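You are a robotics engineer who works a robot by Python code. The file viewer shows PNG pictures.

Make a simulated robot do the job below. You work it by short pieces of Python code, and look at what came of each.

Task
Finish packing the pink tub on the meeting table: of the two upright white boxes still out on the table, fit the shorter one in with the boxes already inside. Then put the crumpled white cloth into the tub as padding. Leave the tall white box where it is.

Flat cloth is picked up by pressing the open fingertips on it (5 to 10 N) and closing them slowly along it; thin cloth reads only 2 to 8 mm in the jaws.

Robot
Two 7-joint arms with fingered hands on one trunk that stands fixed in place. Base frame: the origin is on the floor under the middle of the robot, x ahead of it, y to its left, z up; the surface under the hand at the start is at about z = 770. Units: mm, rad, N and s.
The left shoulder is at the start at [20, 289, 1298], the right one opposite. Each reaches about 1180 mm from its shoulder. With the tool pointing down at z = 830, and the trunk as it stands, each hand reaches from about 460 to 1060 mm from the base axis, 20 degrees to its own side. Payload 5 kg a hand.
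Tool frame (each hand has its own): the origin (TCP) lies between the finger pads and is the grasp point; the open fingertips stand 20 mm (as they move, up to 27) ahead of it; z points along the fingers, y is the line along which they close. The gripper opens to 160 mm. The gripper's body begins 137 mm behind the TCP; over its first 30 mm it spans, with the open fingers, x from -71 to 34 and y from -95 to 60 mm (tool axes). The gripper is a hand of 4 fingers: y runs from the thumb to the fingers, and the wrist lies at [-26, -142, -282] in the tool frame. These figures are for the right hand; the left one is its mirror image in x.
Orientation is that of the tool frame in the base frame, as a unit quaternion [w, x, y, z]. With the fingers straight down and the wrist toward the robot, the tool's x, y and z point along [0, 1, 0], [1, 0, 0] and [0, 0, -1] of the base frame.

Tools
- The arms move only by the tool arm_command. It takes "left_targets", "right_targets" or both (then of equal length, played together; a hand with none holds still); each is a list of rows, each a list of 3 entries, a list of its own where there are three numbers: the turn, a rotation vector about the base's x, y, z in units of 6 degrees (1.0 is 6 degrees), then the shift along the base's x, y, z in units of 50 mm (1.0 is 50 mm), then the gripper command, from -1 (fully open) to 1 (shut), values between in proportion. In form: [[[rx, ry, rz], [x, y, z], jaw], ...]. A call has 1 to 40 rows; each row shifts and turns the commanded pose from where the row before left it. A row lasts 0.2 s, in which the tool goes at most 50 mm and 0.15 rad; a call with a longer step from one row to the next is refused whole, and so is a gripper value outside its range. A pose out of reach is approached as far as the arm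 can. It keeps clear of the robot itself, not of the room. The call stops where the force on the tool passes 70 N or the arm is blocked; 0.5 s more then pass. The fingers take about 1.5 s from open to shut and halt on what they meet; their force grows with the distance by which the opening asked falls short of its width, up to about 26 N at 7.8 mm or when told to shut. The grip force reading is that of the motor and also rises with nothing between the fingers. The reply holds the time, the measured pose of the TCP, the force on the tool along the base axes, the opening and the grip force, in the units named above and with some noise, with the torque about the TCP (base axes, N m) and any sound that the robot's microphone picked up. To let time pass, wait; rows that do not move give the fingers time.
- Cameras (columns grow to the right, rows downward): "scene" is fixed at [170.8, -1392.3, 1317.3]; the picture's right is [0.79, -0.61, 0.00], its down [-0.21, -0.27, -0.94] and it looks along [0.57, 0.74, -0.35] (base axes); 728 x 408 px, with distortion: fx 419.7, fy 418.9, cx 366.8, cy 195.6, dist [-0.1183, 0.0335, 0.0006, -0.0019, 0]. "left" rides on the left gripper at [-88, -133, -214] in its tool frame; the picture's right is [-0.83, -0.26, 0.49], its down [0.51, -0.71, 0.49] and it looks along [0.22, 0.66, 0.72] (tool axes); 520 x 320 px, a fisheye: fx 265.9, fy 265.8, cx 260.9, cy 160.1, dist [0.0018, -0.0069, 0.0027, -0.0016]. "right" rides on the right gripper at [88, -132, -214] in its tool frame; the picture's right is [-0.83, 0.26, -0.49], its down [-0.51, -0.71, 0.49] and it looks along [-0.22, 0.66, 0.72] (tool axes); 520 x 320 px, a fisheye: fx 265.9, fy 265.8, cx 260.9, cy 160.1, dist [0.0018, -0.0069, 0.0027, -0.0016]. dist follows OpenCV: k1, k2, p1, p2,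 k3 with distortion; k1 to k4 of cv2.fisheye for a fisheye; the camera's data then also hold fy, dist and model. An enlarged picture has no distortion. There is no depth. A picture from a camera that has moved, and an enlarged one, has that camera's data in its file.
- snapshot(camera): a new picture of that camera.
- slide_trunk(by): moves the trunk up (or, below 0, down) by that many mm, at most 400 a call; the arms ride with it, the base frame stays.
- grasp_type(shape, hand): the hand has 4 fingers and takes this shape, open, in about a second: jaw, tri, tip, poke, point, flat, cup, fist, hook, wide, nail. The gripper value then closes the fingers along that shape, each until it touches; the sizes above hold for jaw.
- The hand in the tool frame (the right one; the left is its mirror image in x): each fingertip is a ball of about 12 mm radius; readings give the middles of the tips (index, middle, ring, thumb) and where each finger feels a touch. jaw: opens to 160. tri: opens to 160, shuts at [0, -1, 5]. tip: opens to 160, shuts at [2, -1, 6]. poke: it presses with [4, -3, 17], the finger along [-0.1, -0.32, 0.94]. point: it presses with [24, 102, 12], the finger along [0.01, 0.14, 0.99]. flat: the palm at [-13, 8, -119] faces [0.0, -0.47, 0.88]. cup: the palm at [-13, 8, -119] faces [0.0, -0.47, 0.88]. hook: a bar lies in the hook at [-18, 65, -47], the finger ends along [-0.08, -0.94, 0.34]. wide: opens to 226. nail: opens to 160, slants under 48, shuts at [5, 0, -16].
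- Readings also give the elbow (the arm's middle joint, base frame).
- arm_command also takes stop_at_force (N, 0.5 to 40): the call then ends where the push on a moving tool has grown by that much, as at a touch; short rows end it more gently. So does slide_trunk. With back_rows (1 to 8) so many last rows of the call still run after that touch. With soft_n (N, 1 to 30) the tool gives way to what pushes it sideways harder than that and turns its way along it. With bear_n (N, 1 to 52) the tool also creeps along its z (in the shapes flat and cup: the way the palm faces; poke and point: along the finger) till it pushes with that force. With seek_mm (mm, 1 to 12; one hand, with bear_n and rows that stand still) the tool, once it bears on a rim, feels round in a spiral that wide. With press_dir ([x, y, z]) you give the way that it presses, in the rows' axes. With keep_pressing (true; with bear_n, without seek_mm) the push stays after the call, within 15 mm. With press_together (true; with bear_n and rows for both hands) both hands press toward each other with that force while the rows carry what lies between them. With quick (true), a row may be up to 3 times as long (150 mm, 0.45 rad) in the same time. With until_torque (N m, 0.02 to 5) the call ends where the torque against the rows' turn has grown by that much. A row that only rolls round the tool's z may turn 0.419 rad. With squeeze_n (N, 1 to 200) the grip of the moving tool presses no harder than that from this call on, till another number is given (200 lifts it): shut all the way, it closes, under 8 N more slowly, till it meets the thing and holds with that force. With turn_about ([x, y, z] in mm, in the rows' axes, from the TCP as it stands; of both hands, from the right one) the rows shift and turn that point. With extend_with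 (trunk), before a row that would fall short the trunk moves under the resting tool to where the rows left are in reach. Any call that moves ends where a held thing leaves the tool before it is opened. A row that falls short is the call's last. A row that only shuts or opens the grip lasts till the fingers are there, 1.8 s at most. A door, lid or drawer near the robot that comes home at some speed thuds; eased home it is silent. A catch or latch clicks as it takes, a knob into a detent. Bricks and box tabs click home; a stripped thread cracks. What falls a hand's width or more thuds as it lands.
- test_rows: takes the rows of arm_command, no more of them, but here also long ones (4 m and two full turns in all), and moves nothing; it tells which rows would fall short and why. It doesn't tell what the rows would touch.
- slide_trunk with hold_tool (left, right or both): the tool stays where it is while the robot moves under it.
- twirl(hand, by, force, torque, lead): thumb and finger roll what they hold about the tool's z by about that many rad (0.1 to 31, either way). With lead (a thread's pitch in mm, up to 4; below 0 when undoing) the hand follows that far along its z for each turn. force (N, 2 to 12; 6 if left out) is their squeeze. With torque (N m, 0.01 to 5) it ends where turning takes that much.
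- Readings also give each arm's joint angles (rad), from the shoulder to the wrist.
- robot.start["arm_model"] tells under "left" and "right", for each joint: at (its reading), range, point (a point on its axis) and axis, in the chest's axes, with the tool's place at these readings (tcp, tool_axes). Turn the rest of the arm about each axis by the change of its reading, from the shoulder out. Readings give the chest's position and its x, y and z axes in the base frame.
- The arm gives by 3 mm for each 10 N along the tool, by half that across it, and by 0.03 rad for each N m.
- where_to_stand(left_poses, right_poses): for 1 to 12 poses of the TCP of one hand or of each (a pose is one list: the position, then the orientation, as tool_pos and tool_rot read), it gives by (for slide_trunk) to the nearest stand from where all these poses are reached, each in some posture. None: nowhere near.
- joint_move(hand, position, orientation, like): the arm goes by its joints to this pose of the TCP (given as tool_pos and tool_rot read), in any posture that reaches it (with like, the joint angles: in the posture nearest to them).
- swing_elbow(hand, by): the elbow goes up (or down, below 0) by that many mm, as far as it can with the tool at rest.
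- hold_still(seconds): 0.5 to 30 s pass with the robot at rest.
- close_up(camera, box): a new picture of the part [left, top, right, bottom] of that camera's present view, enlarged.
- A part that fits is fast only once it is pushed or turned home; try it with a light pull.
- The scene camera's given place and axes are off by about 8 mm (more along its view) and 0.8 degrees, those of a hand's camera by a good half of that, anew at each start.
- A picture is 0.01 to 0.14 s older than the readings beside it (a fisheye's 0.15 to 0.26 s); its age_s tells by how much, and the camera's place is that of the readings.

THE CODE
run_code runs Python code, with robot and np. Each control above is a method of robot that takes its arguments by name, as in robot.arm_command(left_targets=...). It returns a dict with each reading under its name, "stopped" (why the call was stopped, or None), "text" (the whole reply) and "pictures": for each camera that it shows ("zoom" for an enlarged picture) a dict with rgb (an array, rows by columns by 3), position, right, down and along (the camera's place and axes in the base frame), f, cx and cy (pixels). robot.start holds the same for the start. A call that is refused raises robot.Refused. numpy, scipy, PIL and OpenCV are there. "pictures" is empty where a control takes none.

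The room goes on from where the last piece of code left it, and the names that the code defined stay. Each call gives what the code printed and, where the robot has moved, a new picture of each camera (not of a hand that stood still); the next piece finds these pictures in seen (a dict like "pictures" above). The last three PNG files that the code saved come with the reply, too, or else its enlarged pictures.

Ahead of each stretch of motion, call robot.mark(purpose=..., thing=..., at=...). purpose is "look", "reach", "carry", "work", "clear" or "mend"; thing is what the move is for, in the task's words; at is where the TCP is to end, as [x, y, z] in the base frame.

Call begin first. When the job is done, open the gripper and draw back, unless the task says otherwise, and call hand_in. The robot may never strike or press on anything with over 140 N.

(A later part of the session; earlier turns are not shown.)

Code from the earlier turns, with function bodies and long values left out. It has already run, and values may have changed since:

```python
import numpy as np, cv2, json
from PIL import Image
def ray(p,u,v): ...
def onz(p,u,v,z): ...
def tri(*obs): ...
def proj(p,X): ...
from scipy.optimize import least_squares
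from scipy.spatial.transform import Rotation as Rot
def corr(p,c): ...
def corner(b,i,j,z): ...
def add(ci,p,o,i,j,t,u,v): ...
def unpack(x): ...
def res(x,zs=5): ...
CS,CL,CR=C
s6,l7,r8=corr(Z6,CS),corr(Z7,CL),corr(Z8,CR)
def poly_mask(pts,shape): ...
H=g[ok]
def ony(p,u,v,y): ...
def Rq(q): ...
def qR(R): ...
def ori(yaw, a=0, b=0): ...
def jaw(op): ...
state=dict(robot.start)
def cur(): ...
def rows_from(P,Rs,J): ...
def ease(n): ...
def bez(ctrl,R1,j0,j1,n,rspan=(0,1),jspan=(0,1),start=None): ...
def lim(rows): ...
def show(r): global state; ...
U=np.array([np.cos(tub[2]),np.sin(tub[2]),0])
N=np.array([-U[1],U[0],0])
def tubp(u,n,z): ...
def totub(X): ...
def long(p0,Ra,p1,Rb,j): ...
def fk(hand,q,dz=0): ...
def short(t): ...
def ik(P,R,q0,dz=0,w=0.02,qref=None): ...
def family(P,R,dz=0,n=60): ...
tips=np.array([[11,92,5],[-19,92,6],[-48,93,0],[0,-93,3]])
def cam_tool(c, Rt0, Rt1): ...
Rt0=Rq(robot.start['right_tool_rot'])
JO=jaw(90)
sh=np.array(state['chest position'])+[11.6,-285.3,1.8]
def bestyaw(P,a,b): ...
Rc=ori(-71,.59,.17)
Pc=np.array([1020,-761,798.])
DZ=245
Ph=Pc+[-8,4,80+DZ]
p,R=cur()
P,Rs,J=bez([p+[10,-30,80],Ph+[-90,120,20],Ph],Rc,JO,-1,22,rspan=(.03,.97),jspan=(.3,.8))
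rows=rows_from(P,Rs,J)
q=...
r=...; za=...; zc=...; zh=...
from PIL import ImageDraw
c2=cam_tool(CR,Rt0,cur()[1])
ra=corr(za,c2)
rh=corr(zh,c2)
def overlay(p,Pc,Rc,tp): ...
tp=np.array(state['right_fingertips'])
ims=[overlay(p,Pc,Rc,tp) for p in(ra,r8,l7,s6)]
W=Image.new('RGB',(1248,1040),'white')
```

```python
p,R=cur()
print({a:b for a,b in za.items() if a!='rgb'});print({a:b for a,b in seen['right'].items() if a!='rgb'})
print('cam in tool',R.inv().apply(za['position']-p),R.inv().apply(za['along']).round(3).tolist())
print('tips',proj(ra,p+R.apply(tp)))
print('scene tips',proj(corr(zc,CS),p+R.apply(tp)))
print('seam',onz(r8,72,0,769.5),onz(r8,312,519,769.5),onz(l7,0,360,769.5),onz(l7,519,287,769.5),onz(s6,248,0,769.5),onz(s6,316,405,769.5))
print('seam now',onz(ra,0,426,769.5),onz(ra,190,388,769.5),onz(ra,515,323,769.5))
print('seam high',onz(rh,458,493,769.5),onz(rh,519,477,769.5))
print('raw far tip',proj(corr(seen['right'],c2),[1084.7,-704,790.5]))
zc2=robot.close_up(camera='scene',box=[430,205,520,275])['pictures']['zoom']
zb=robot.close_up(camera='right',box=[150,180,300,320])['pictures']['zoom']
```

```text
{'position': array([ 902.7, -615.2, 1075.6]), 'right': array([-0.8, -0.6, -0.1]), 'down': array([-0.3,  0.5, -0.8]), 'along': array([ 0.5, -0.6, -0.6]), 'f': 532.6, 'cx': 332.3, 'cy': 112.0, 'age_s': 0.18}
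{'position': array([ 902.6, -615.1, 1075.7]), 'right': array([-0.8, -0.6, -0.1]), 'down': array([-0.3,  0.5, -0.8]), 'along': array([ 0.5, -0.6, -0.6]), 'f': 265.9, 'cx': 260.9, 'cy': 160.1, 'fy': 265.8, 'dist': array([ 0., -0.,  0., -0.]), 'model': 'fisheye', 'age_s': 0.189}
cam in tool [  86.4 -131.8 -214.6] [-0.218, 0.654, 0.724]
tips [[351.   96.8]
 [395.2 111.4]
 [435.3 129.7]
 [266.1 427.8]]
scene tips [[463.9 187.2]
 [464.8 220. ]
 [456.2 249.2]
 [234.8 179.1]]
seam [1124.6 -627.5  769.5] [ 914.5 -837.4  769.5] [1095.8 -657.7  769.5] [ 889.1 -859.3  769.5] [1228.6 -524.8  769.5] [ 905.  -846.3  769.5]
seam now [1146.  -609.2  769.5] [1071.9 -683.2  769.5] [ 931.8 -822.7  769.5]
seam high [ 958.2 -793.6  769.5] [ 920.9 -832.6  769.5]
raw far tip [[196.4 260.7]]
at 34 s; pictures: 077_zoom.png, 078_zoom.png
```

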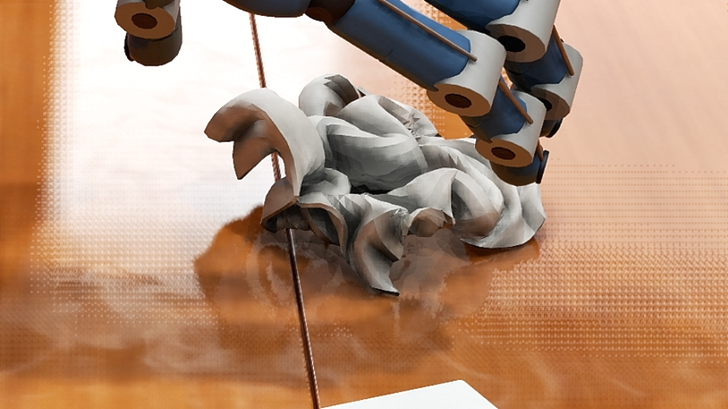

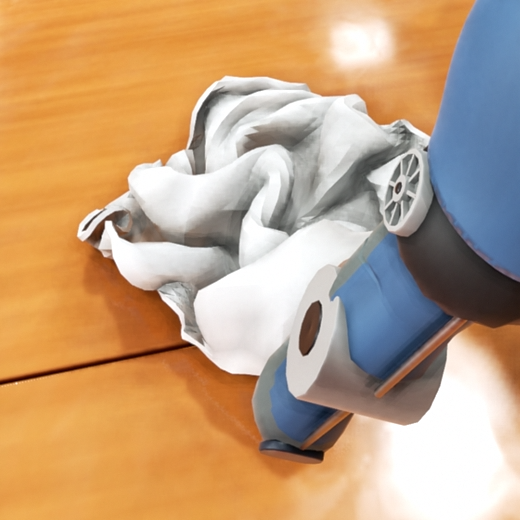

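```python
s2=corr(zc2,CS);rb=corr(zb,c2)
old=dict(near=[964.6,-826.8,770.4],far=[1084.7,-704,790.5],flap1=[964.3,-702.3,803.4],flap2=[966.1,-724.7,787.1],flap3=[955,-751,777.3],fold=[951.7,-773.2,802.4],back=[1081.4,-788.5,808.6])
for k,(pp,u,v) in dict(near=(s2,398,294),flap1=(s2,205,133),flap2=(s2,239,179),flap3=(s2,262,222),fold=(s2,297,197),far=(rb,88,222)).items():
    X=onz(pp,u,v,old[k][2]);print(k,X,X-old[k])
print('old features in the high picture',{k:proj(rh,v)[0].round().tolist() for k,v in old.items()})
print('new far in high',proj(rh,onz(rb,88,222,790.5)))
print(r['text'])
import glob;print(sorted(glob.glob('*.png'))[-14:])
```

```text
near [1009.4 -807.3  770.4] [44.8 19.5  0. ]
flap1 [1012.3 -682.8  803.4] [48.  19.5  0. ]
flap2 [1013.3 -705.9  787.1] [47.2 18.8  0. ]
flap3 [1002.7 -730.8  777.3] [47.7 20.2  0. ]
fold [ 996.6 -754.5  802.4] [44.9 18.7  0. ]
far [1136.4 -689.8  790.5] [51.7 14.2  0. ]
old features in the high picture {'near': [468.0, 451.0], 'far': [270.0, 489.0], 'flap1': [394.0, 595.0], 'flap2': [408.0, 567.0], 'flap3': [438.0, 545.0], 'fold': [456.0, 508.0], 'back': [332.0, 392.0]}
new far in high [[213.2 465.4]]
time_s: 30.8
left_tool_pos: [594.2, -82.2, 925.4]
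left_tool_rot: [-0.002, 0.707, 0.707, 0.001]
left_wrist_force: [-0.4, -0.2, 0.4]
left_moment: [0.02, 0.01, -0.02]
left_grip_width: 159.7
left_grasp_force: 0.1
left_shape: jaw
left_fingertips: [[-10.9, 91.9, 4.8], [18.7, 92.2, 6.3], [47.9, 93.2, -0.4], [0.0, -93.4, 2.6]]
left_joint angles: [2.445, 0.106, 1.047, 1.874, 1.651, 1.031, -1.454]
left_elbow: [320.0, 305.1, 1385.9]
right_tool_pos: [1012.9, -755.6, 878.0]
right_tool_rot: [0.03, 0.928, 0.184, 0.321]
right_wrist_force: [0.6, 0.5, 0.3]
right_moment: [0.02, -0.05, -0.01]
right_grip_width: 151.7
right_grasp_force: 0.0
right_shape: jaw
right_fingertips: [[9.6, 84.9, 7.7], [-20.0, 92.0, 5.5], [-47.7, 92.6, 1.1], [0.3, -93.0, 3.5]]
right_joint angles: [1.977, 0.41, -0.185, 0.723, -0.66, -0.262, 1.522]
right_elbow: [409.5, -471.2, 1180.6]
trunk travel left (down, up): [-50.0, 640.0]
chest position: [8.3, -3.2, 1049.3]
chest axes: [[1.0, 0.0, -0.0085], [0.0, 1.0, 0.0038], [0.0085, -0.0038, 1.0]]
['ov.png']
at 34 s; pictures: none, as the robot has not moved
```

```python
print('far tip t32',onz(ra,117,308,790.5),' t34',onz(rb,82,228,790.5))
zc3=robot.close_up(camera='scene',box=[430,205,520,275])['pictures']['zoom']
print('scene diff',np.abs(cv2.blur(zc3['rgb'].astype(float),(5,5))-cv2.blur(zc2['rgb'].astype(float),(5,5)))[60:300,190:560].mean())
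# rigid shift of the old outline
A=np.array([old[k][:2] for k in('near','flap1','flap2','flap3','fold','far')])
B=np.array([[1009.4,-807.3],[1012.3,-682.8],[1013.3,-705.9],[1002.7,-730.8],[996.6,-754.5],[1134,-688]])
a0,b0=A.mean(0),B.mean(0);M=(A-a0).T@(B-b0);th=np.arctan2(M[0,1]-M[1,0],M[0,0]+M[1,1]);print(np.degrees(th),b0-a0)
R2=np.array([[np.cos(th),-np.sin(th)],[np.sin(th),np.cos(th)]])
Hn=H.copy();Hn[:,:2]=(H[:,:2]-a0)@R2.T+b0
mb=poly_mask([(77,237),(86,215),(105,208),(130,190),(130,170),(160,160),(186,150),(196,105),(222,76),(270,77),(318,95),(358,95),(378,125),(405,119),(430,135),(519,135),(519,519),(255,519),(255,377),(228,372),(183,338),(180,317),(158,291),(130,284),(112,260)],(520,520))
uv=np.round(proj(rb,Hn)).astype(int);mb=cv2.dilate(mb,np.ones((9,9),np.uint8))
k=mb[np.clip(uv[:,1],0,519),np.clip(uv[:,0],0,519)]>0;Hn=Hn[k&(Hn[:,2]<826)&(Hn[:,0]>992)]
print(Hn.min(0),Hn.max(0),Hn.mean(0))
sh=np.array(state['chest position'])+[11.6,-285.3,1.8]
p,R=cur()
for a,b,yaw in[(.70,.2,-77),(.72,.2,-77),(.74,.2,-77),(.76,.2,-78),(.74,.22,-77)]:
    Rn=ori(yaw,a,b);Pn=np.array([1066,-744,854.]);w=Pn+Rn.apply([-26,-142,-282])
    print(a,b,bestyaw(Pn,a,b),np.linalg.norm(w-sh).round(1),short(robot.test_rows(right_targets=[long(p,R,Pn,Rn,-1)])['text']))
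```

```text
far tip t32 [1135.7 -687.4  790.5]  t34 [1136.1 -686.5  790.5]
scene diff 0.3929226726726726
-1.6814816572771805 [47.  18.8]
[ 993.2 -819.1  770. ] [1161.6 -673.4  822. ] [1068.8 -743.6  794.1]
0.7 0.2 (np.float64(-75.0), np.float64(860.1921390035644)) 861.9 every row is in reach
0.72 0.2 (np.float64(-76.0), np.float64(856.9146894240597)) 858.9 every row is in reach
0.74 0.2 (np.float64(-77.0), np.float64(853.650314589427)) 856.0 every row is in reach
0.76 0.2 (np.float64(-78.0), np.float64(850.4079692614528)) 853.4 every row is in reach
0.74 0.22 (np.float64(-76.0), np.float64(851.5224937956975)) 854.3 every row is in reach
at 38 s; pictures: scene, 079_zoom.png
```

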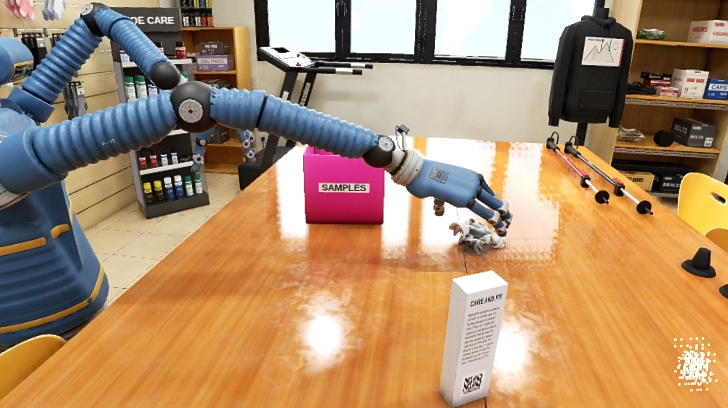

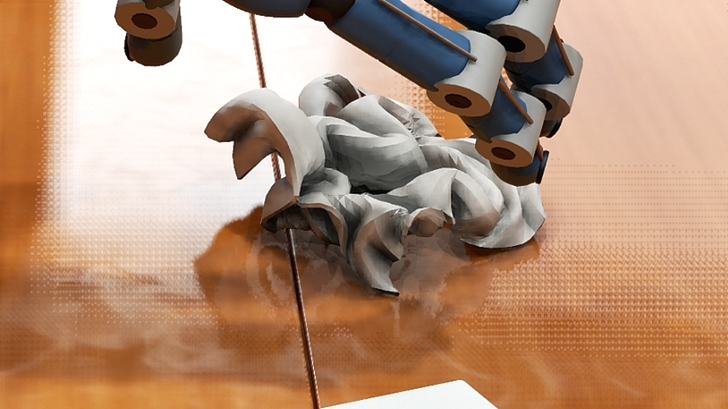

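```python
Rc=ori(-77,.73,.21);Pc=np.array([1066,-744,804.5])
print('camera',Pc+Rc.apply([88,-132,-214]),'tips',Pc+Rc.apply(tips))
p,R=cur()
P,Rs,J=bez([p+[35,8,0],Pc+[0,0,49]],Rc,-1,-1,6)
rows=rows_from(P,Rs,J);print(lim(rows),short(robot.test_rows(right_targets=rows)['text']))
robot.mark(purpose='reach',thing='the crumpled white cloth',at=Pc.tolist())
r=robot.arm_command(right_targets=rows);show(r)
zc3=robot.close_up(camera='scene',box=[430,195,530,275])['pictures']['zoom']
zb=robot.close_up(camera='right',box=[170,110,340,320])['pictures']['zoom']
print({k:proj(corr(zc3,CS),np.r_[B[i],old[k][2]])[0].round().tolist() for i,k in enumerate(('near','flap1','flap2','flap3'))})
```

```text
camera [ 928.5 -598.5  980.2] tips [[1096.8 -828.2  828.6]
 [1079.1 -837.2  806. ]
 [1057.  -847.1  789. ]
 [1047.8 -655.3  783. ]]
(np.float64(16.367800212753703), np.float64(0.057315008340284)) every row is in reach
stopped None
  time_s 41.5
  right_tool_pos [1067.7, -743.1, 852.5]
  right_tool_rot [0.046, 0.898, 0.142, 0.414]
  right_wrist_force [-0.2, 0.3, 0.9]
  right_moment [-0.03, -0.05, 0.04]
  right_grip_width 151.6
  right_grasp_force 0.1
  right_shape jaw
  right_fingertips [[9.6, 84.9, 7.7], [-20.0, 92.0, 5.5], [-47.7, 92.6, 1.1], [0.3, -93.0, 3.5]]
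  right_joint angles [1.759, 0.305, -0.431, 0.536, -0.565, -0.147, 1.925]
  right_elbow [440.8, -439.0, 1097.0]
  right joints allow a turn about the tool's z of [0.175, -0.698]
  chest position [8.6, -3.1, 1049.2]
{'near': [367.0, 308.0], 'flap1': [199.0, 167.0], 'flap2': [228.0, 207.0], 'flap3': [248.0, 245.0]}
at 42 s; pictures: scene, right, 088_zoom.png, 089_zoom.png
```

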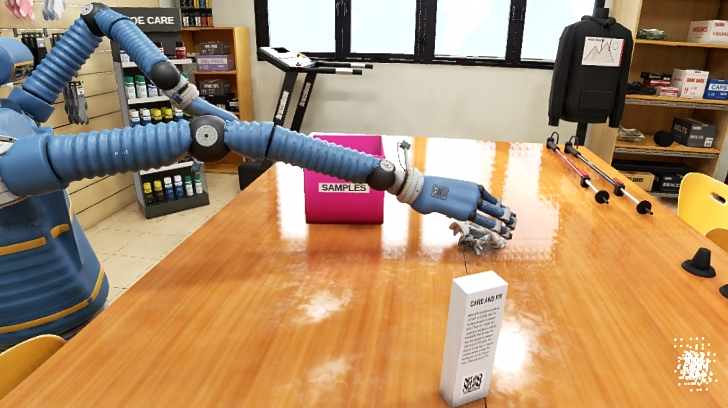

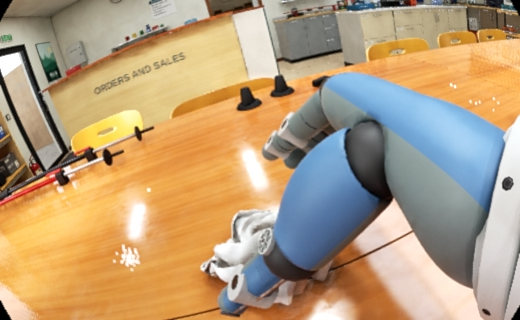

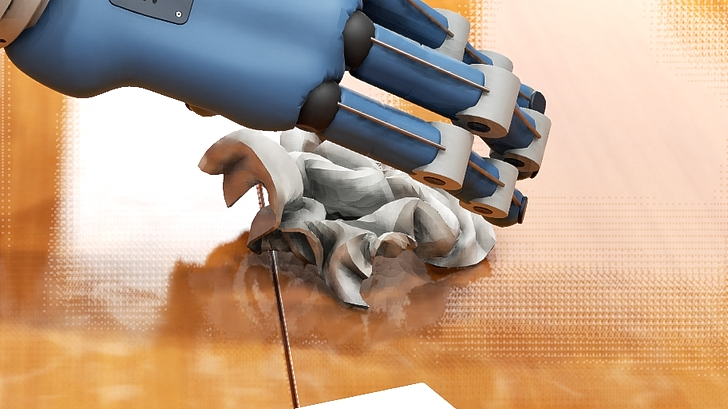

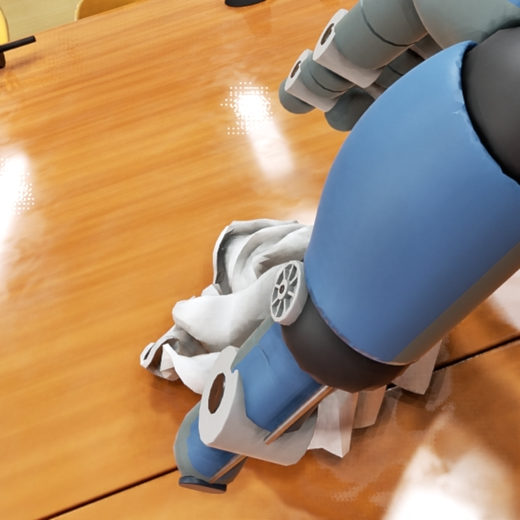

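```python
r=robot.slide_trunk(by=-48,stop_at_force=3);show(r)
zc3=robot.close_up(camera='scene',box=[430,195,530,275])['pictures']['zoom']
zb=robot.close_up(camera='right',box=[170,110,340,320])['pictures']['zoom']
p,R=cur();print(p+R.apply(np.array(state['right_fingertips'])))
```

```text
stopped None
  time_s 47.8
  right_tool_pos [1067.7, -743.9, 805.9]
  right_tool_rot [0.046, 0.898, 0.141, 0.414]
  right_wrist_force [0.2, 0.8, 1.9]
  right_moment [0.16, 0.06, -0.01]
  right_grip_width 151.6
  right_grasp_force 0.0
  right_shape jaw
  right_fingertips [[9.6, 84.9, 7.7], [-20.0, 92.0, 5.5], [-47.7, 92.6, 1.1], [0.8, -92.5, 3.7]]
  right_touch [None, None, None, [-8.4, -105.1, 12.1]]
  right_joint angles [1.758, 0.316, -0.396, 0.524, -0.611, -0.161, 1.937]
  right_elbow [440.1, -438.0, 1052.8]
  chest position [7.6, -3.5, 1003.2]
[[1097.7 -822.   824.8]
 [1079.3 -837.5  806. ]
 [1059.  -846.3  788.8]
 [1051.1 -655.1  785.6]]
at 49 s; pictures: scene, right, left, 092_zoom.png, 093_zoom.png
```

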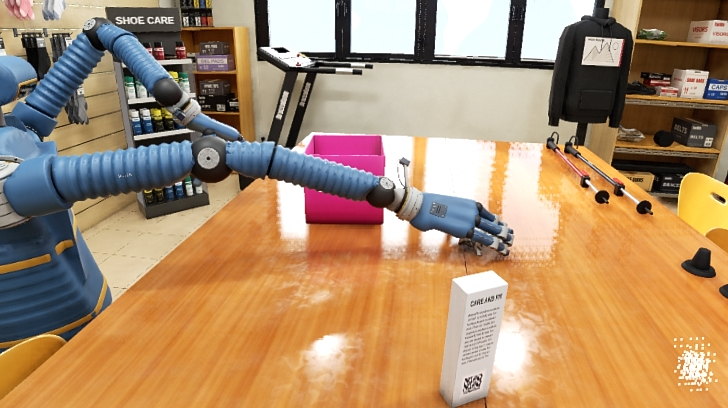

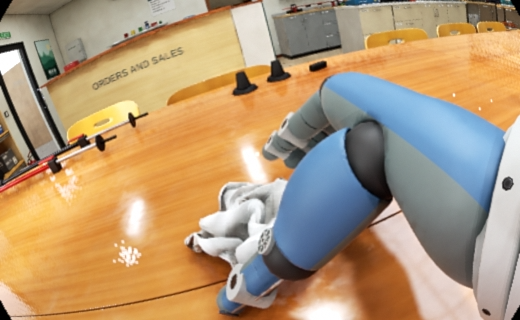

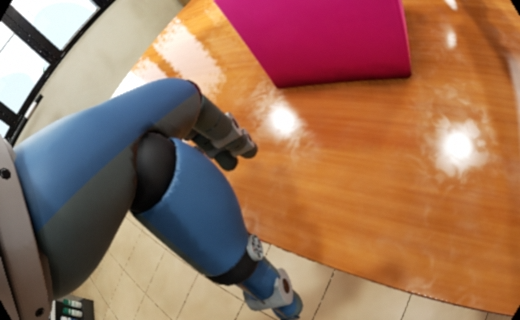

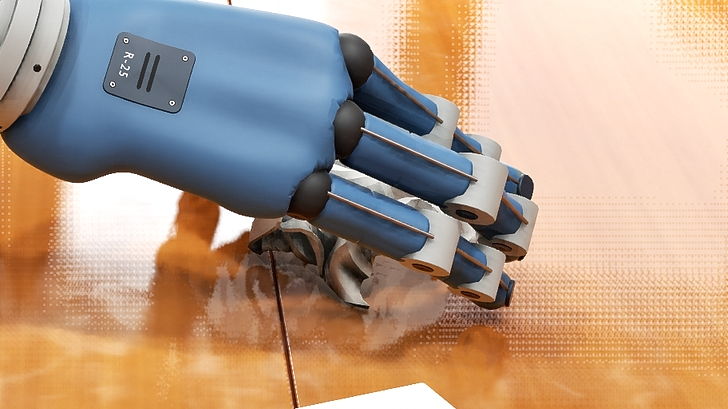

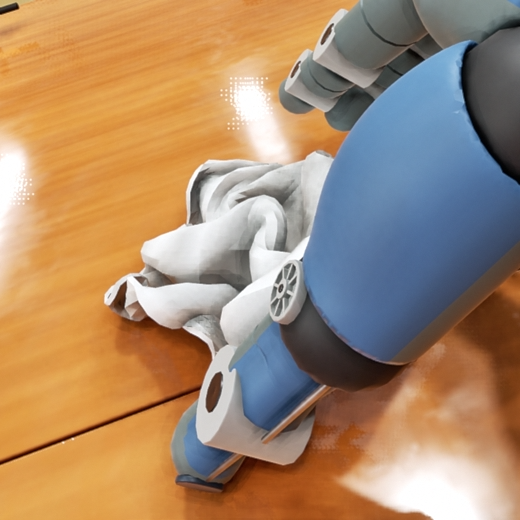

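```python
r=robot.arm_command(right_targets=[[[0,0,0],[0,0,0],1]]*3,squeeze_n=7.5);show(r)
zc3=robot.close_up(camera='scene',box=[430,195,530,275])['pictures']['zoom']
zb=robot.close_up(camera='right',box=[170,110,340,320])['pictures']['zoom']
p,R=cur();print(p+R.apply(np.array(state['right_fingertips'])))
```

```text
stopped None
  time_s 52.7
  right_tool_pos [1067.0, -745.3, 804.3]
  right_tool_rot [0.048, 0.898, 0.143, 0.413]
  right_wrist_force [-0.2, -0.3, 2.3]
  right_mean force [-0.17, 0.61, 2.16]
  right_moment [-0.08, 0.03, 0.02]
  right_grip_width 119.3
  right_grasp_force 0.0
  right_shape jaw
  right_fingertips [[11.0, 58.4, 5.2], [-18.5, 80.9, 6.4], [-48.0, 67.2, -0.1], [2.0, -77.4, 5.0]]
  right_touch [None, None, [-50.2, 64.0, 7.8], [-6.8, -82.5, 15.5]]
  right_joint angles [1.756, 0.314, -0.403, 0.524, -0.611, -0.157, 1.944]
  right_elbow [438.9, -439.5, 1047.1]
  right joints allow a turn about the tool's z of [0.175, -0.873]
  chest position [7.6, -3.6, 1003.1]
[[1090.4 -797.6  820.8]
 [1078.  -827.8  803.2]
 [1051.9 -823.7  783.1]
 [1055.2 -670.7  786.7]]
at 53 s; pictures: scene, right, 096_zoom.png, 097_zoom.png
```

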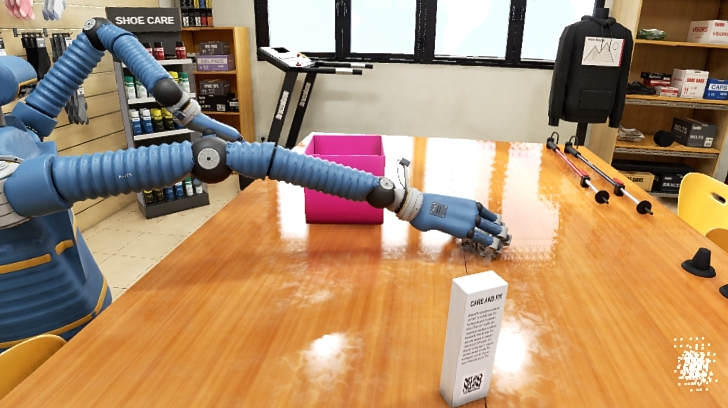

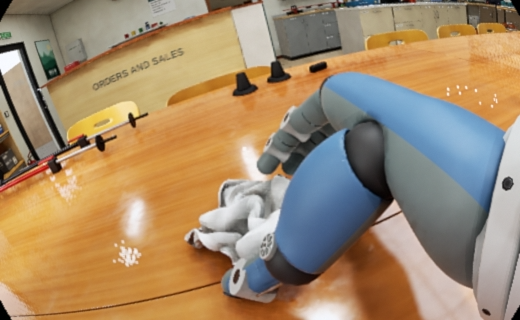

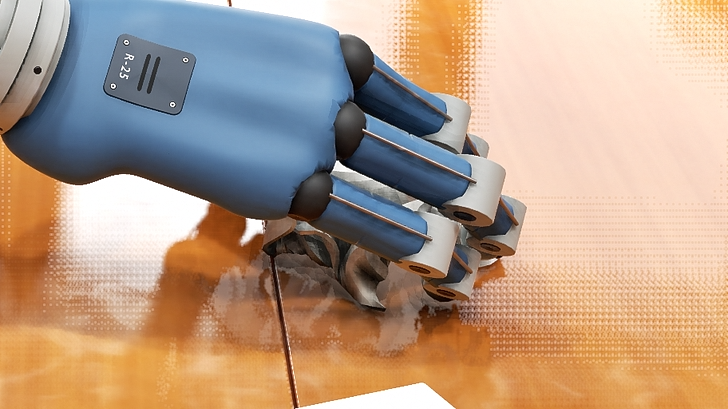

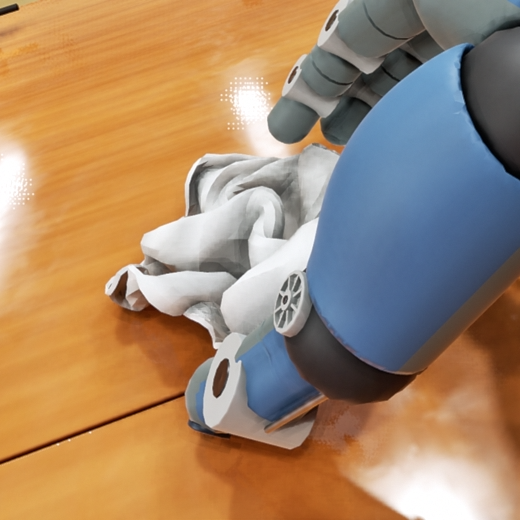

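```python
robot.mark(purpose='reach',thing='the crumpled white cloth',at=(cur()[0]+[0,0,3]).tolist())
r=robot.arm_command(right_targets=[[[0,0,0],[0,0,3/50],1]]+[[[0,0,0],[0,0,0],1]]*5,squeeze_n=10);show(r)
zc3=robot.close_up(camera='scene',box=[430,195,530,275])['pictures']['zoom']
zb=robot.close_up(camera='right',box=[170,110,340,320])['pictures']['zoom']
p,R=cur();print(p+R.apply(np.array(state['right_fingertips'])))
```

```text
stopped None
  time_s 54.6
  right_tool_pos [1067.5, -744.4, 808.8]
  right_tool_rot [0.051, 0.898, 0.142, 0.414]
  right_wrist_force [-0.2, -1.1, 2.5]
  right_mean force [0.05, -0.43, 1.2]
  right_moment [-0.19, -0.14, -0.08]
  right_grip_width 109.6
  right_grasp_force 0.0
  right_shape jaw
  right_fingertips [[11.2, 41.1, 6.9], [-18.5, 80.9, 6.4], [-49.3, 67.6, 0.3], [0.1, -77.6, 3.4]]
  right_touch [[2.9, 42.8, 19.3], None, None, [-0.2, -66.5, -10.6]]
  right_joint angles [1.754, 0.311, -0.417, 0.522, -0.611, -0.157, 1.955]
  right_elbow [440.1, -440.5, 1049.3]
  right joints allow a turn about the tool's z of [0.175, -0.873]
  chest position [7.5, -3.5, 1003.1]
[[1088.4 -780.1  821.1]
 [1078.1 -826.9  808.1]
 [1051.7 -823.6  786.8]
 [1053.6 -670.2  790.4]]
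at 55 s; pictures: scene, right, 100_zoom.png, 101_zoom.png
```

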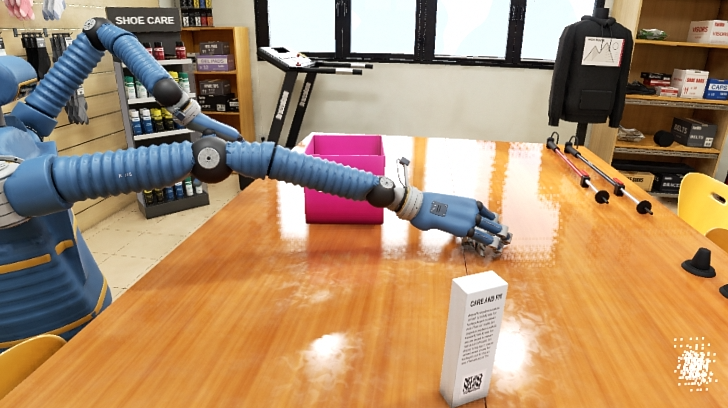

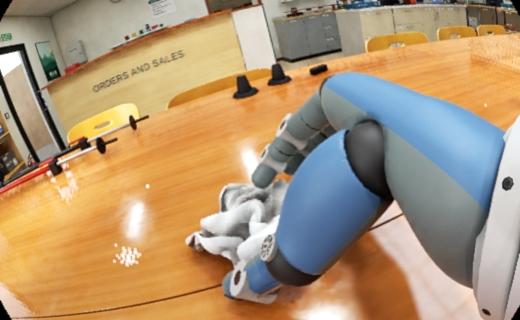

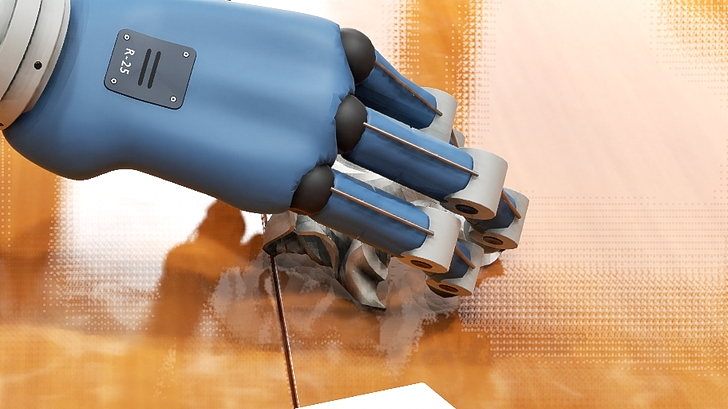

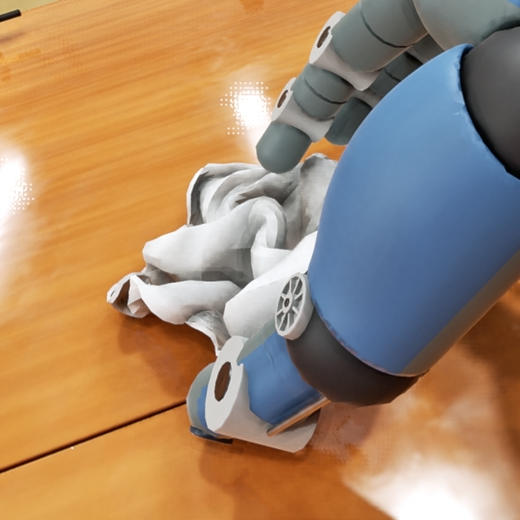

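```python
r=robot.hold_still(seconds=1.0);show(r)
zb=robot.close_up(camera='right',box=[170,110,340,320])['pictures']['zoom']
```

```text
stopped None
  time_s 55.6
  right_tool_pos [1068.0, -745.1, 809.4]
  right_tool_rot [0.052, 0.897, 0.142, 0.414]
  right_wrist_force [0.5, -0.5, 3.6]
  right_mean force [-0.33, -1.16, 2.67]
  right_moment [-0.28, -0.16, -0.06]
  right_grip_width 106.5
  right_grasp_force 0.1
  right_shape jaw
  right_fingertips [[10.9, 36.4, 6.7], [-18.5, 80.9, 6.4], [-49.3, 67.6, 0.3], [0.3, -79.2, 4.1]]
  right_touch [[3.5, 38.4, 21.1], None, None, [-0.9, -68.1, -14.3]]
  right_joint angles [1.752, 0.309, -0.422, 0.52, -0.611, -0.155, 1.96]
  right_elbow [440.1, -440.5, 1049.3]
  chest position [7.5, -3.5, 1003.1]
at 56 s; pictures: scene, right, 104_zoom.png
```

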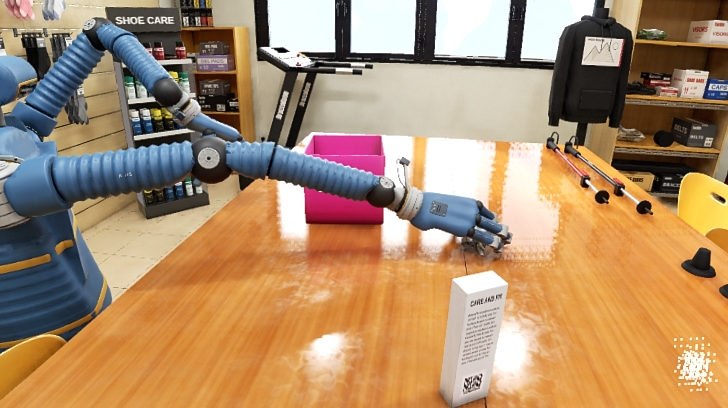

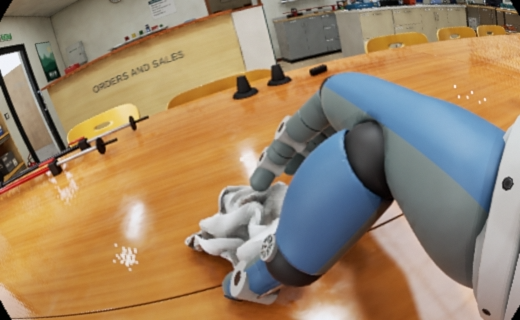

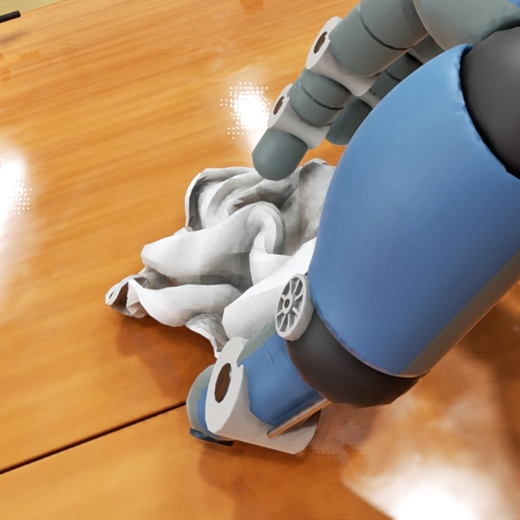

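```python
r=robot.arm_command(right_targets=[[[0,0,0],[0,0,0],1]]*3,squeeze_n=18);show(r)
zc3=robot.close_up(camera='scene',box=[430,195,530,275])['pictures']['zoom']
zb=robot.close_up(camera='right',box=[170,110,340,320])['pictures']['zoom']
p,R=cur();print(p+R.apply(np.array(state['right_fingertips'])))
```

```text
stopped None
  time_s 56.8
  right_tool_pos [1069.9, -746.6, 809.6]
  right_tool_rot [0.055, 0.896, 0.142, 0.416]
  right_wrist_force [-0.8, -1.5, 5.9]
  right_mean force [-0.27, -1.27, 3.9]
  right_moment [-0.38, -0.3, -0.11]
  right_grip_width 100.1
  right_grasp_force 0.0
  right_shape jaw
  right_fingertips [[12.1, 27.9, 8.1], [-18.5, 80.9, 6.4], [-49.3, 67.6, 0.3], [-1.5, -80.5, 4.7]]
  right_touch [[3.9, 29.4, 21.2], None, None, [-1.6, -69.0, -16.7]]
  right_joint angles [1.751, 0.307, -0.435, 0.517, -0.611, -0.154, 1.97]
  right_elbow [439.9, -439.3, 1047.6]
  right joints allow a turn about the tool's z of [0.175, -0.873]
  chest position [7.3, -3.4, 1003.2]
[[1089.3 -769.4  819.2]
 [1080.3 -829.2  809.5]
 [1054.  -825.9  788.1]
 [1055.7 -670.2  788. ]]
at 57 s; pictures: scene, right, 107_zoom.png, 108_zoom.png
```

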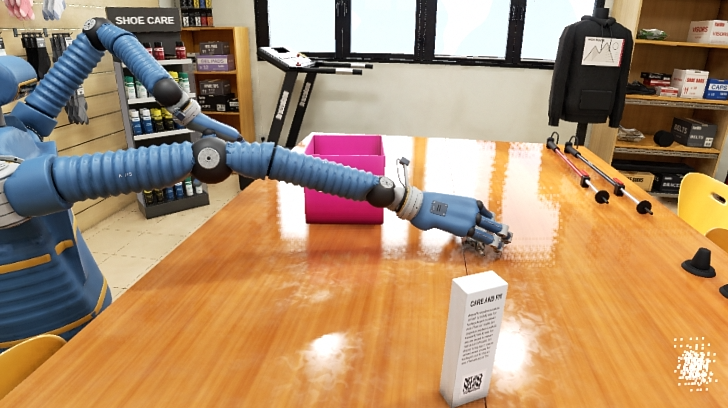

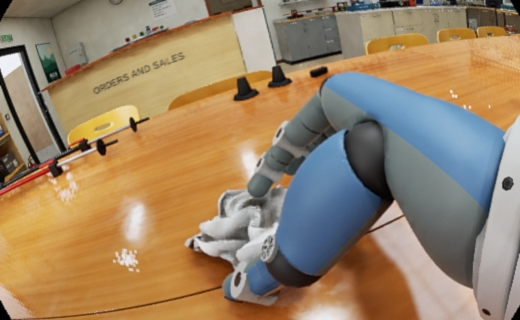

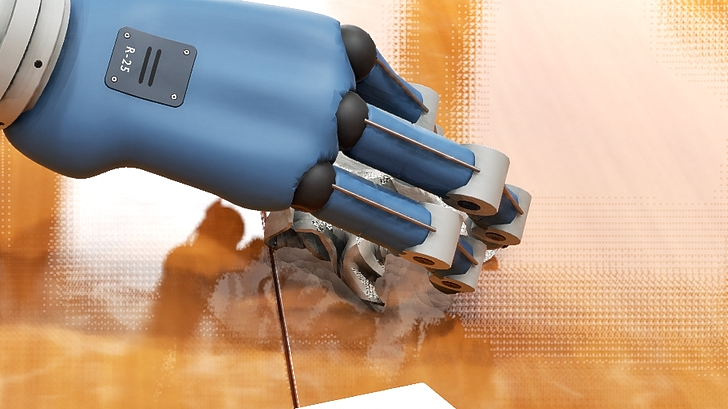

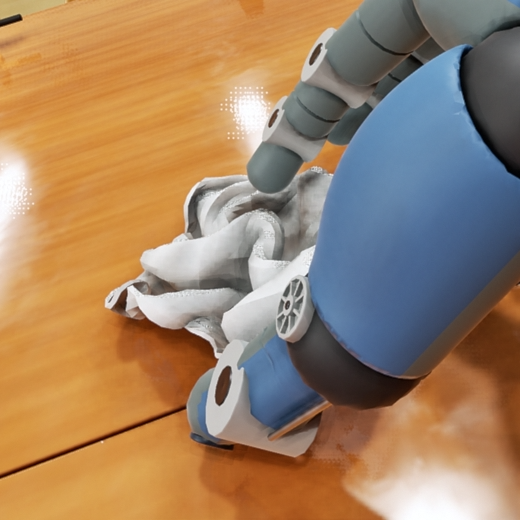

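```python
r=robot.hold_still(seconds=2.5);show(r)
zc3=robot.close_up(camera='scene',box=[430,195,530,275])['pictures']['zoom']
zb=robot.close_up(camera='right',box=[170,110,340,320])['pictures']['zoom']
p,R=cur();print(p+R.apply(np.array(state['right_fingertips'])))
```

```text
stopped None
  time_s 59.3
  right_tool_pos [1070.8, -746.1, 813.7]
  right_tool_rot [0.056, 0.893, 0.147, 0.421]
  right_wrist_force [-0.6, 0.1, 8.7]
  right_mean force [-1.16, 0.48, 7.64]
  right_moment [-0.54, -0.44, -0.04]
  right_grip_width 81.2
  right_grasp_force 17.8
  right_shape jaw
  right_fingertips [[11.6, 13.0, 7.0], [-19.5, 72.0, 5.5], [-48.0, 56.0, -0.3], [-3.1, -62.3, 4.5]]
  right_touch [[4.2, 14.1, 18.5], None, [-47.6, 44.4, 2.2], [-4.9, -57.0, -26.6]]
  right_joint angles [1.744, 0.307, -0.443, 0.506, -0.611, -0.143, 1.981]
  right_elbow [439.1, -437.4, 1044.2]
  chest position [6.6, -2.3, 1002.8]
[[1086.  -754.7  820.7]
 [1078.8 -820.4  812. ]
 [1053.7 -814.2  791.1]
 [1059.  -687.7  794.6]]
at 59 s; pictures: scene, right, 111_zoom.png, 112_zoom.png
```

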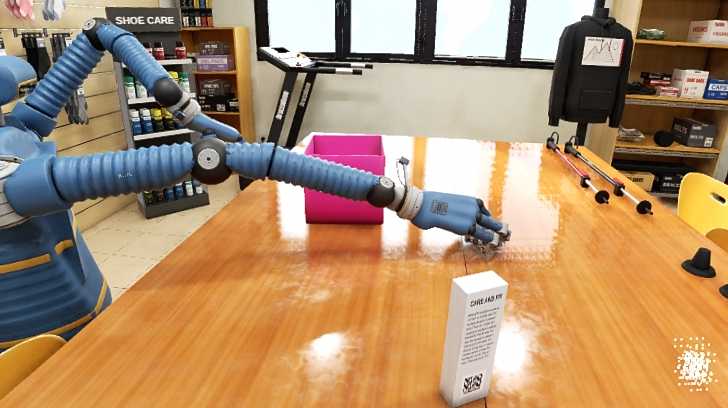

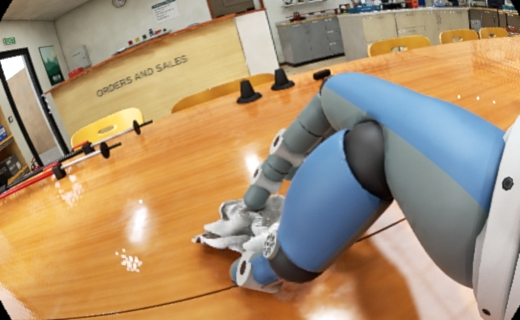

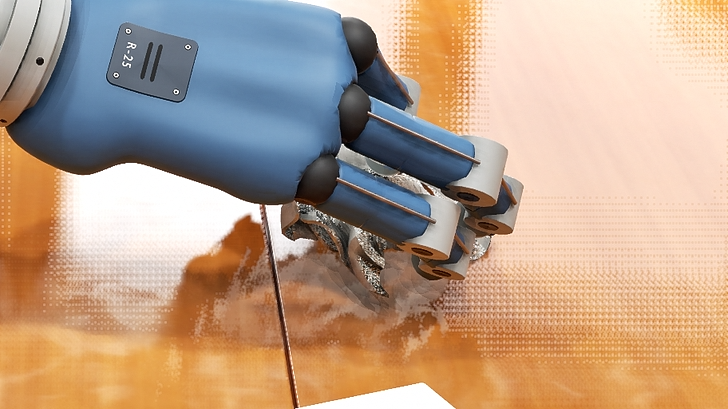

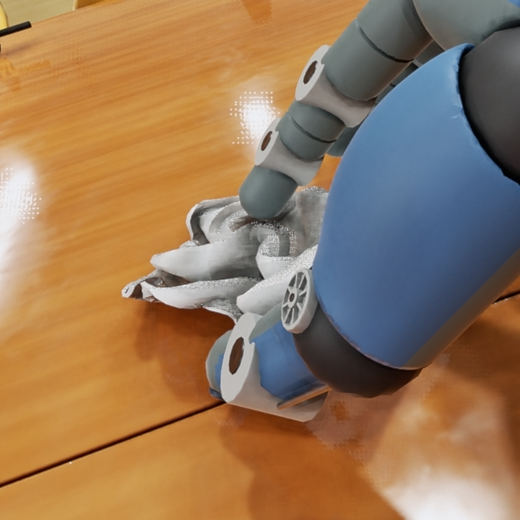

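```python
Pin=tubp(5,62,850)
robot.mark(purpose='carry',thing='the crumpled white cloth',at=Pin.tolist())
p,R=cur()
P,Rs,J=bez([p+[-3,1,25],p+[-35,14,45]],R,1,1,7)
rows=rows_from(P,Rs,J);print(lim(rows),short(robot.test_rows(right_targets=rows)['text']))
r=robot.arm_command(right_targets=rows);show(r)
zc3=robot.close_up(camera='scene',box=[410,170,530,275])['pictures']['zoom']
zb=robot.close_up(camera='right',box=[170,110,380,320])['pictures']['zoom']
```

```text
(np.float64(13.803340058594957), np.float64(0.0)) every row is in reach
stopped None
  time_s 61.2
  right_tool_pos [1030.8, -732.0, 853.5]
  right_tool_rot [0.049, 0.897, 0.143, 0.415]
  right_wrist_force [-0.4, -1.4, 0.1]
  right_moment [0.01, -0.02, 0.02]
  right_grip_width 48.8
  right_grasp_force 17.4
  right_shape jaw
  right_fingertips [[11.3, 6.1, 7.0], [-18.5, 51.0, 6.2], [-47.7, 46.3, 0.3], [-2.3, -49.3, 4.4]]
  right_touch [[6.3, -0.5, 9.3], None, [-54.4, 37.6, 2.4], [-1.3, -38.2, 5.8]]
  right_joint angles [1.93, 0.178, -0.621, 0.874, -0.557, 0.005, 2.044]
  right_elbow [439.4, -388.9, 1132.8]
  right joints allow a turn about the tool's z of [0.524, -1.222]
  chest position [7.3, -3.8, 1003.0]
at 61 s; pictures: scene, right, 116_zoom.png, 117_zoom.png
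```

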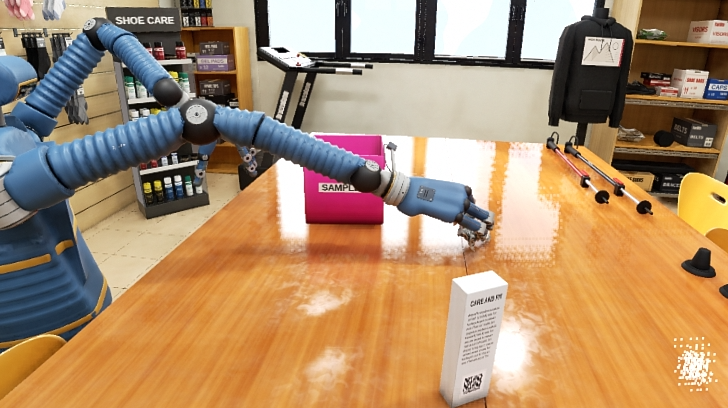

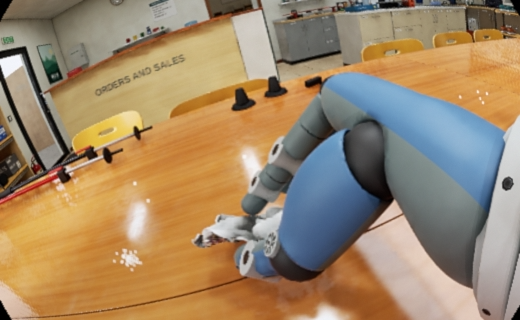

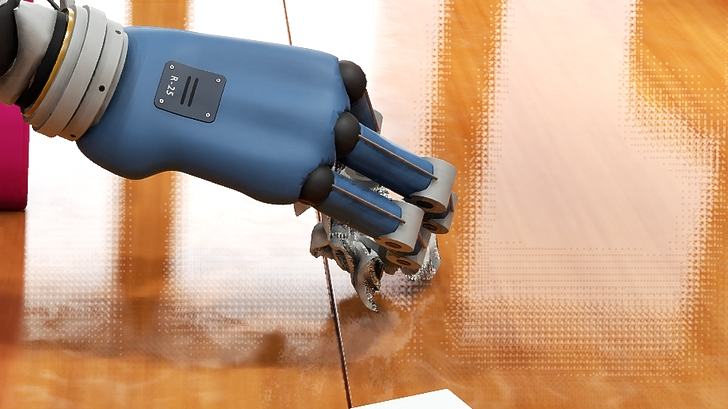

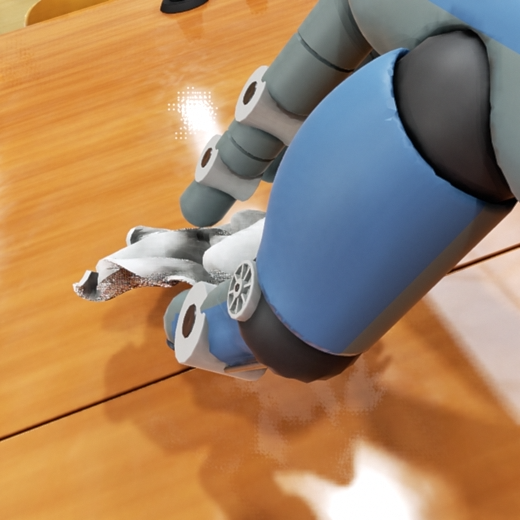

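```python
zb0=zb
r=robot.hold_still(seconds=1.0);show(r)
zc3=robot.close_up(camera='scene',box=[445,205,515,265])['pictures']['zoom']
zb=robot.close_up(camera='right',box=[170,110,380,320])['pictures']['zoom']
zb2=robot.close_up(camera='right',box=[180,190,300,290])['pictures']['zoom']
```

```text
stopped None
  time_s 62.2
  right_tool_pos [1030.6, -731.9, 853.8]
  right_tool_rot [0.049, 0.897, 0.143, 0.415]
  right_wrist_force [0.7, 0.0, 0.6]
  right_mean force [0.15, 0.24, -0.44]
  right_moment [0.02, -0.02, -0.01]
  right_grip_width 48.8
  right_grasp_force 18.0
  right_shape jaw
  right_fingertips [[11.3, 6.1, 7.0], [-18.5, 51.0, 6.2], [-47.7, 46.3, 0.3], [-2.3, -49.3, 4.4]]
  right_touch [[6.1, -1.2, 9.7], None, [-53.7, 37.4, 2.8], [-2.1, -38.5, 4.4]]
  right_joint angles [1.932, 0.18, -0.616, 0.874, -0.56, 0.003, 2.04]
  right_elbow [436.3, -390.4, 1130.7]
  chest position [7.3, -3.8, 1003.0]
at 62 s; pictures: scene, 120_zoom.png, 121_zoom.png, 122_zoom.png
```

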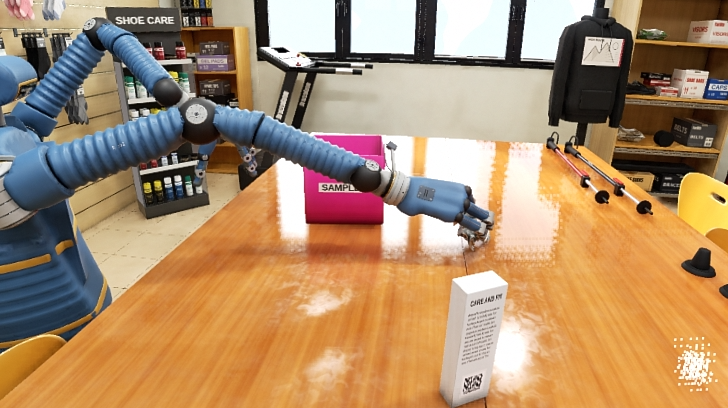

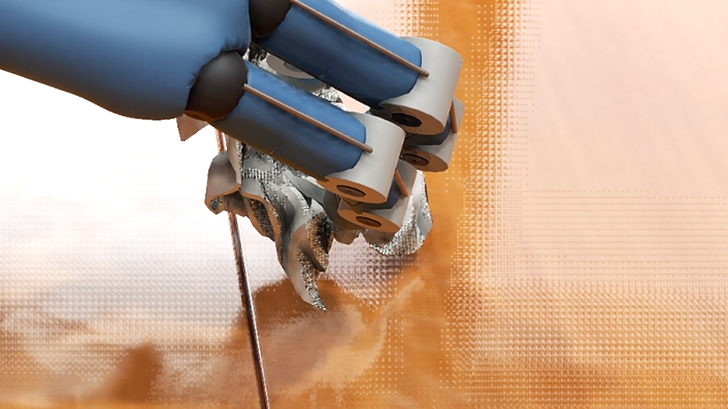

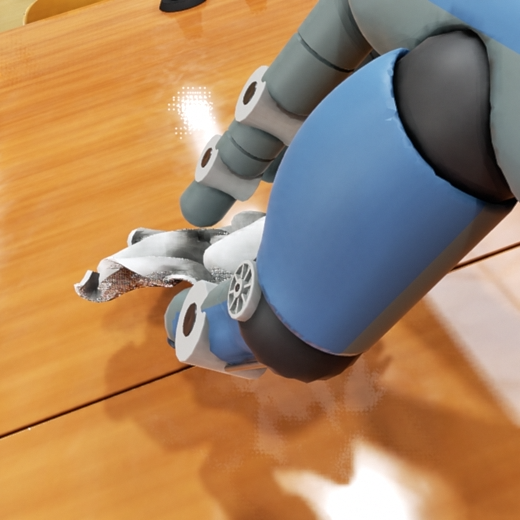

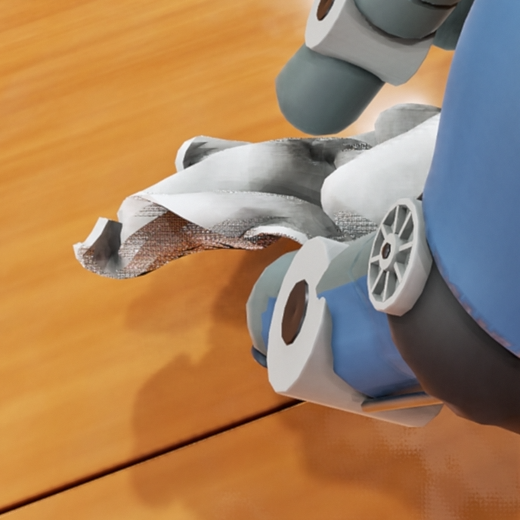

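```python
p,R=cur();c3=cam_tool(CR,Rt0,R);sA=corr(zc3,CS);rA=corr(zb2,c3)
cen=np.array([1018,-762,792.])
obs=[('far',rA,92,238),('back',rA,188,145),('near',sA,322,310),('flap3',sA,207,204),('flap2',sA,182,138)]
def model(x,X): return Rot.from_rotvec(x[3:6]).apply((np.array(X)-cen)*[1,x[6],x[7]])+x[:3]
def f(x):
    r=[]
    for k,pp,u,v in obs:
        o,d=ray(pp,u,v);e=model(x,old[k])-o;r+=list((e-d*(e@d))/3)
    return np.r_[r,(x[6]-.9)/.1,(x[7]-.9)/.1,(x[:3]-(p+[0,0,-25]))/25]
s=least_squares(f,np.r_[p+[0,0,-25],.6,0,0,.9,.9]);print(s.cost,s.x[:3],np.degrees(s.x[3:6]),s.x[6:].round(2).tolist())
H0=H[(H[:,2]<822)&(H[:,0]>948)&(H[:,0]<1092)][::7]
CT=R.inv().apply(model(s.x,H0)-p)
print('lowest z',model(s.x,H0)[:,2].min(),'tool extents',CT.min(0),CT.max(0),'centre',CT.mean(0),'lowest pt',CT[CT[:,2].argmax()])
print('normal in tool',R.inv().apply(Rot.from_rotvec(s.x[3:6]).apply([0,0,1])).round(2).tolist())
for yaw in(-60,-37,-15,0):
    for a in(0,.15):
        T=ori(yaw,a,0).apply(CT);uu,nn=T@U,T@N;print(yaw,a,'u',uu.min().round(),uu.max().round(),'n',nn.min().round(),nn.max().round(),'z',T[:,2].min().round(),T[:,2].max().round())
```

```text
0.281648872595641 [1024.6 -735.5  834.1] [39.8  6.7 33. ] [0.88, 0.87]
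lowest z 782.217537621037 tool extents [-91.4 -63.8 -66.4] [49.7 51.1 86.5] centre [-16.1  -2.1   9.1] lowest pt [ 5.3 -5.5 86.5]
normal in tool [0.57, 0.77, -0.3]
-60 0 u -45.0 26.0 n -97.0 66.0 z -86.0 66.0
-60 0.15 u -44.0 27.0 n -95.0 67.0 z -87.0 61.0
-37 0 u -64.0 51.0 n -91.0 49.0 z -86.0 66.0
-37 0.15 u -64.0 51.0 n -89.0 51.0 z -87.0 61.0
-15 0 u -73.0 70.0 n -73.0 29.0 z -86.0 66.0
-15 0.15 u -74.0 70.0 n -70.0 31.0 z -87.0 61.0
0 0 u -73.0 82.0 n -55.0 21.0 z -86.0 66.0
0 0.15 u -74.0 81.0 n -55.0 27.0 z -87.0 61.0
at 62 s; pictures: none, as the robot has not moved
```

```python
boxes=[(-35,35,-89,-50),(45,115,-90,-50),(-83,-42,-73,-1)]
hand=np.array([[x,y,z] for x in(-64,26) for y,z in((102,-35),(85,5),(75,-100))]+[[x,y,z] for x in(-20,20) for y,z in((-84,5),(-84,-30),(-82,-90))]+[[30,-70,-130],[-70,50,-130]])
def clear(yaw,u,n,z=860):
    Rn=ori(yaw);out=[]
    for pts in(hand,CT[::3]):
        T=totub(tubp(u,n,z)+Rn.apply(pts))
        d=np.minimum(116-np.abs(T[:,0]),127-np.abs(T[:,1])).min()
        L=T[T[:,2]<940]
        for a,b,c,e in boxes:
            d=min(d,np.hypot(np.maximum(0,np.maximum(a-L[:,0],L[:,0]-b)),np.maximum(0,np.maximum(c-L[:,1],L[:,1]-e))).min())
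        out.append(d)
    return out
for yaw in(-60,-50,-42,-35,-28,-20):
    best=max((min(clear(yaw,u,n)),u,n) for u in range(-20,25,4) for n in range(40,85,4));print(yaw,best,np.round(clear(yaw,*best[1:])))
Rin=ori(-38);Pin=tubp(-4,58,860);Phov=tubp(-4,58,1100)
p,R=cur();UP=245
P,Rs,J=bez([p+[-25,120,UP+45],Phov+[10,-60,70],Phov],Rin,1,1,20,rspan=(.02,.92),start=(p+[0,0,UP],R))
rows=rows_from(P,Rs,J);print(lim(rows),[round((P[k]+Rs[k].apply(CT))[:,2].min()) for k in range(len(P))])
print(short(robot.test_rows(right_targets=rows+[long(Phov,Rin,Pin,Rin,1)])['text']))
```

```text
-60 (np.float64(5.45365812435395), -4, 56) [8. 5.]
-50 (np.float64(10.001924477643776), -8, 56) [19. 10.]
-42 (np.float64(14.397168479495917), -4, 60) [16. 14.]
-35 (np.float64(19.53562060620473), -8, 60) [20. 21.]
-28 (np.float64(17.01513929325513), -12, 64) [17. 24.]
-20 (np.float64(13.850450446810626), -16, 56) [14. 22.]
(np.float64(27.389818629894886), np.float64(0.06609608799311485)) [1027, 1029, 1036, 1042, 1046, 1050, 1053, 1056, 1057, 1058, 1059, 1059, 1058, 1057, 1055, 1051, 1046, 1038, 1027, 1018, 1014]
every row is in reach
at 62 s; pictures: scene
```

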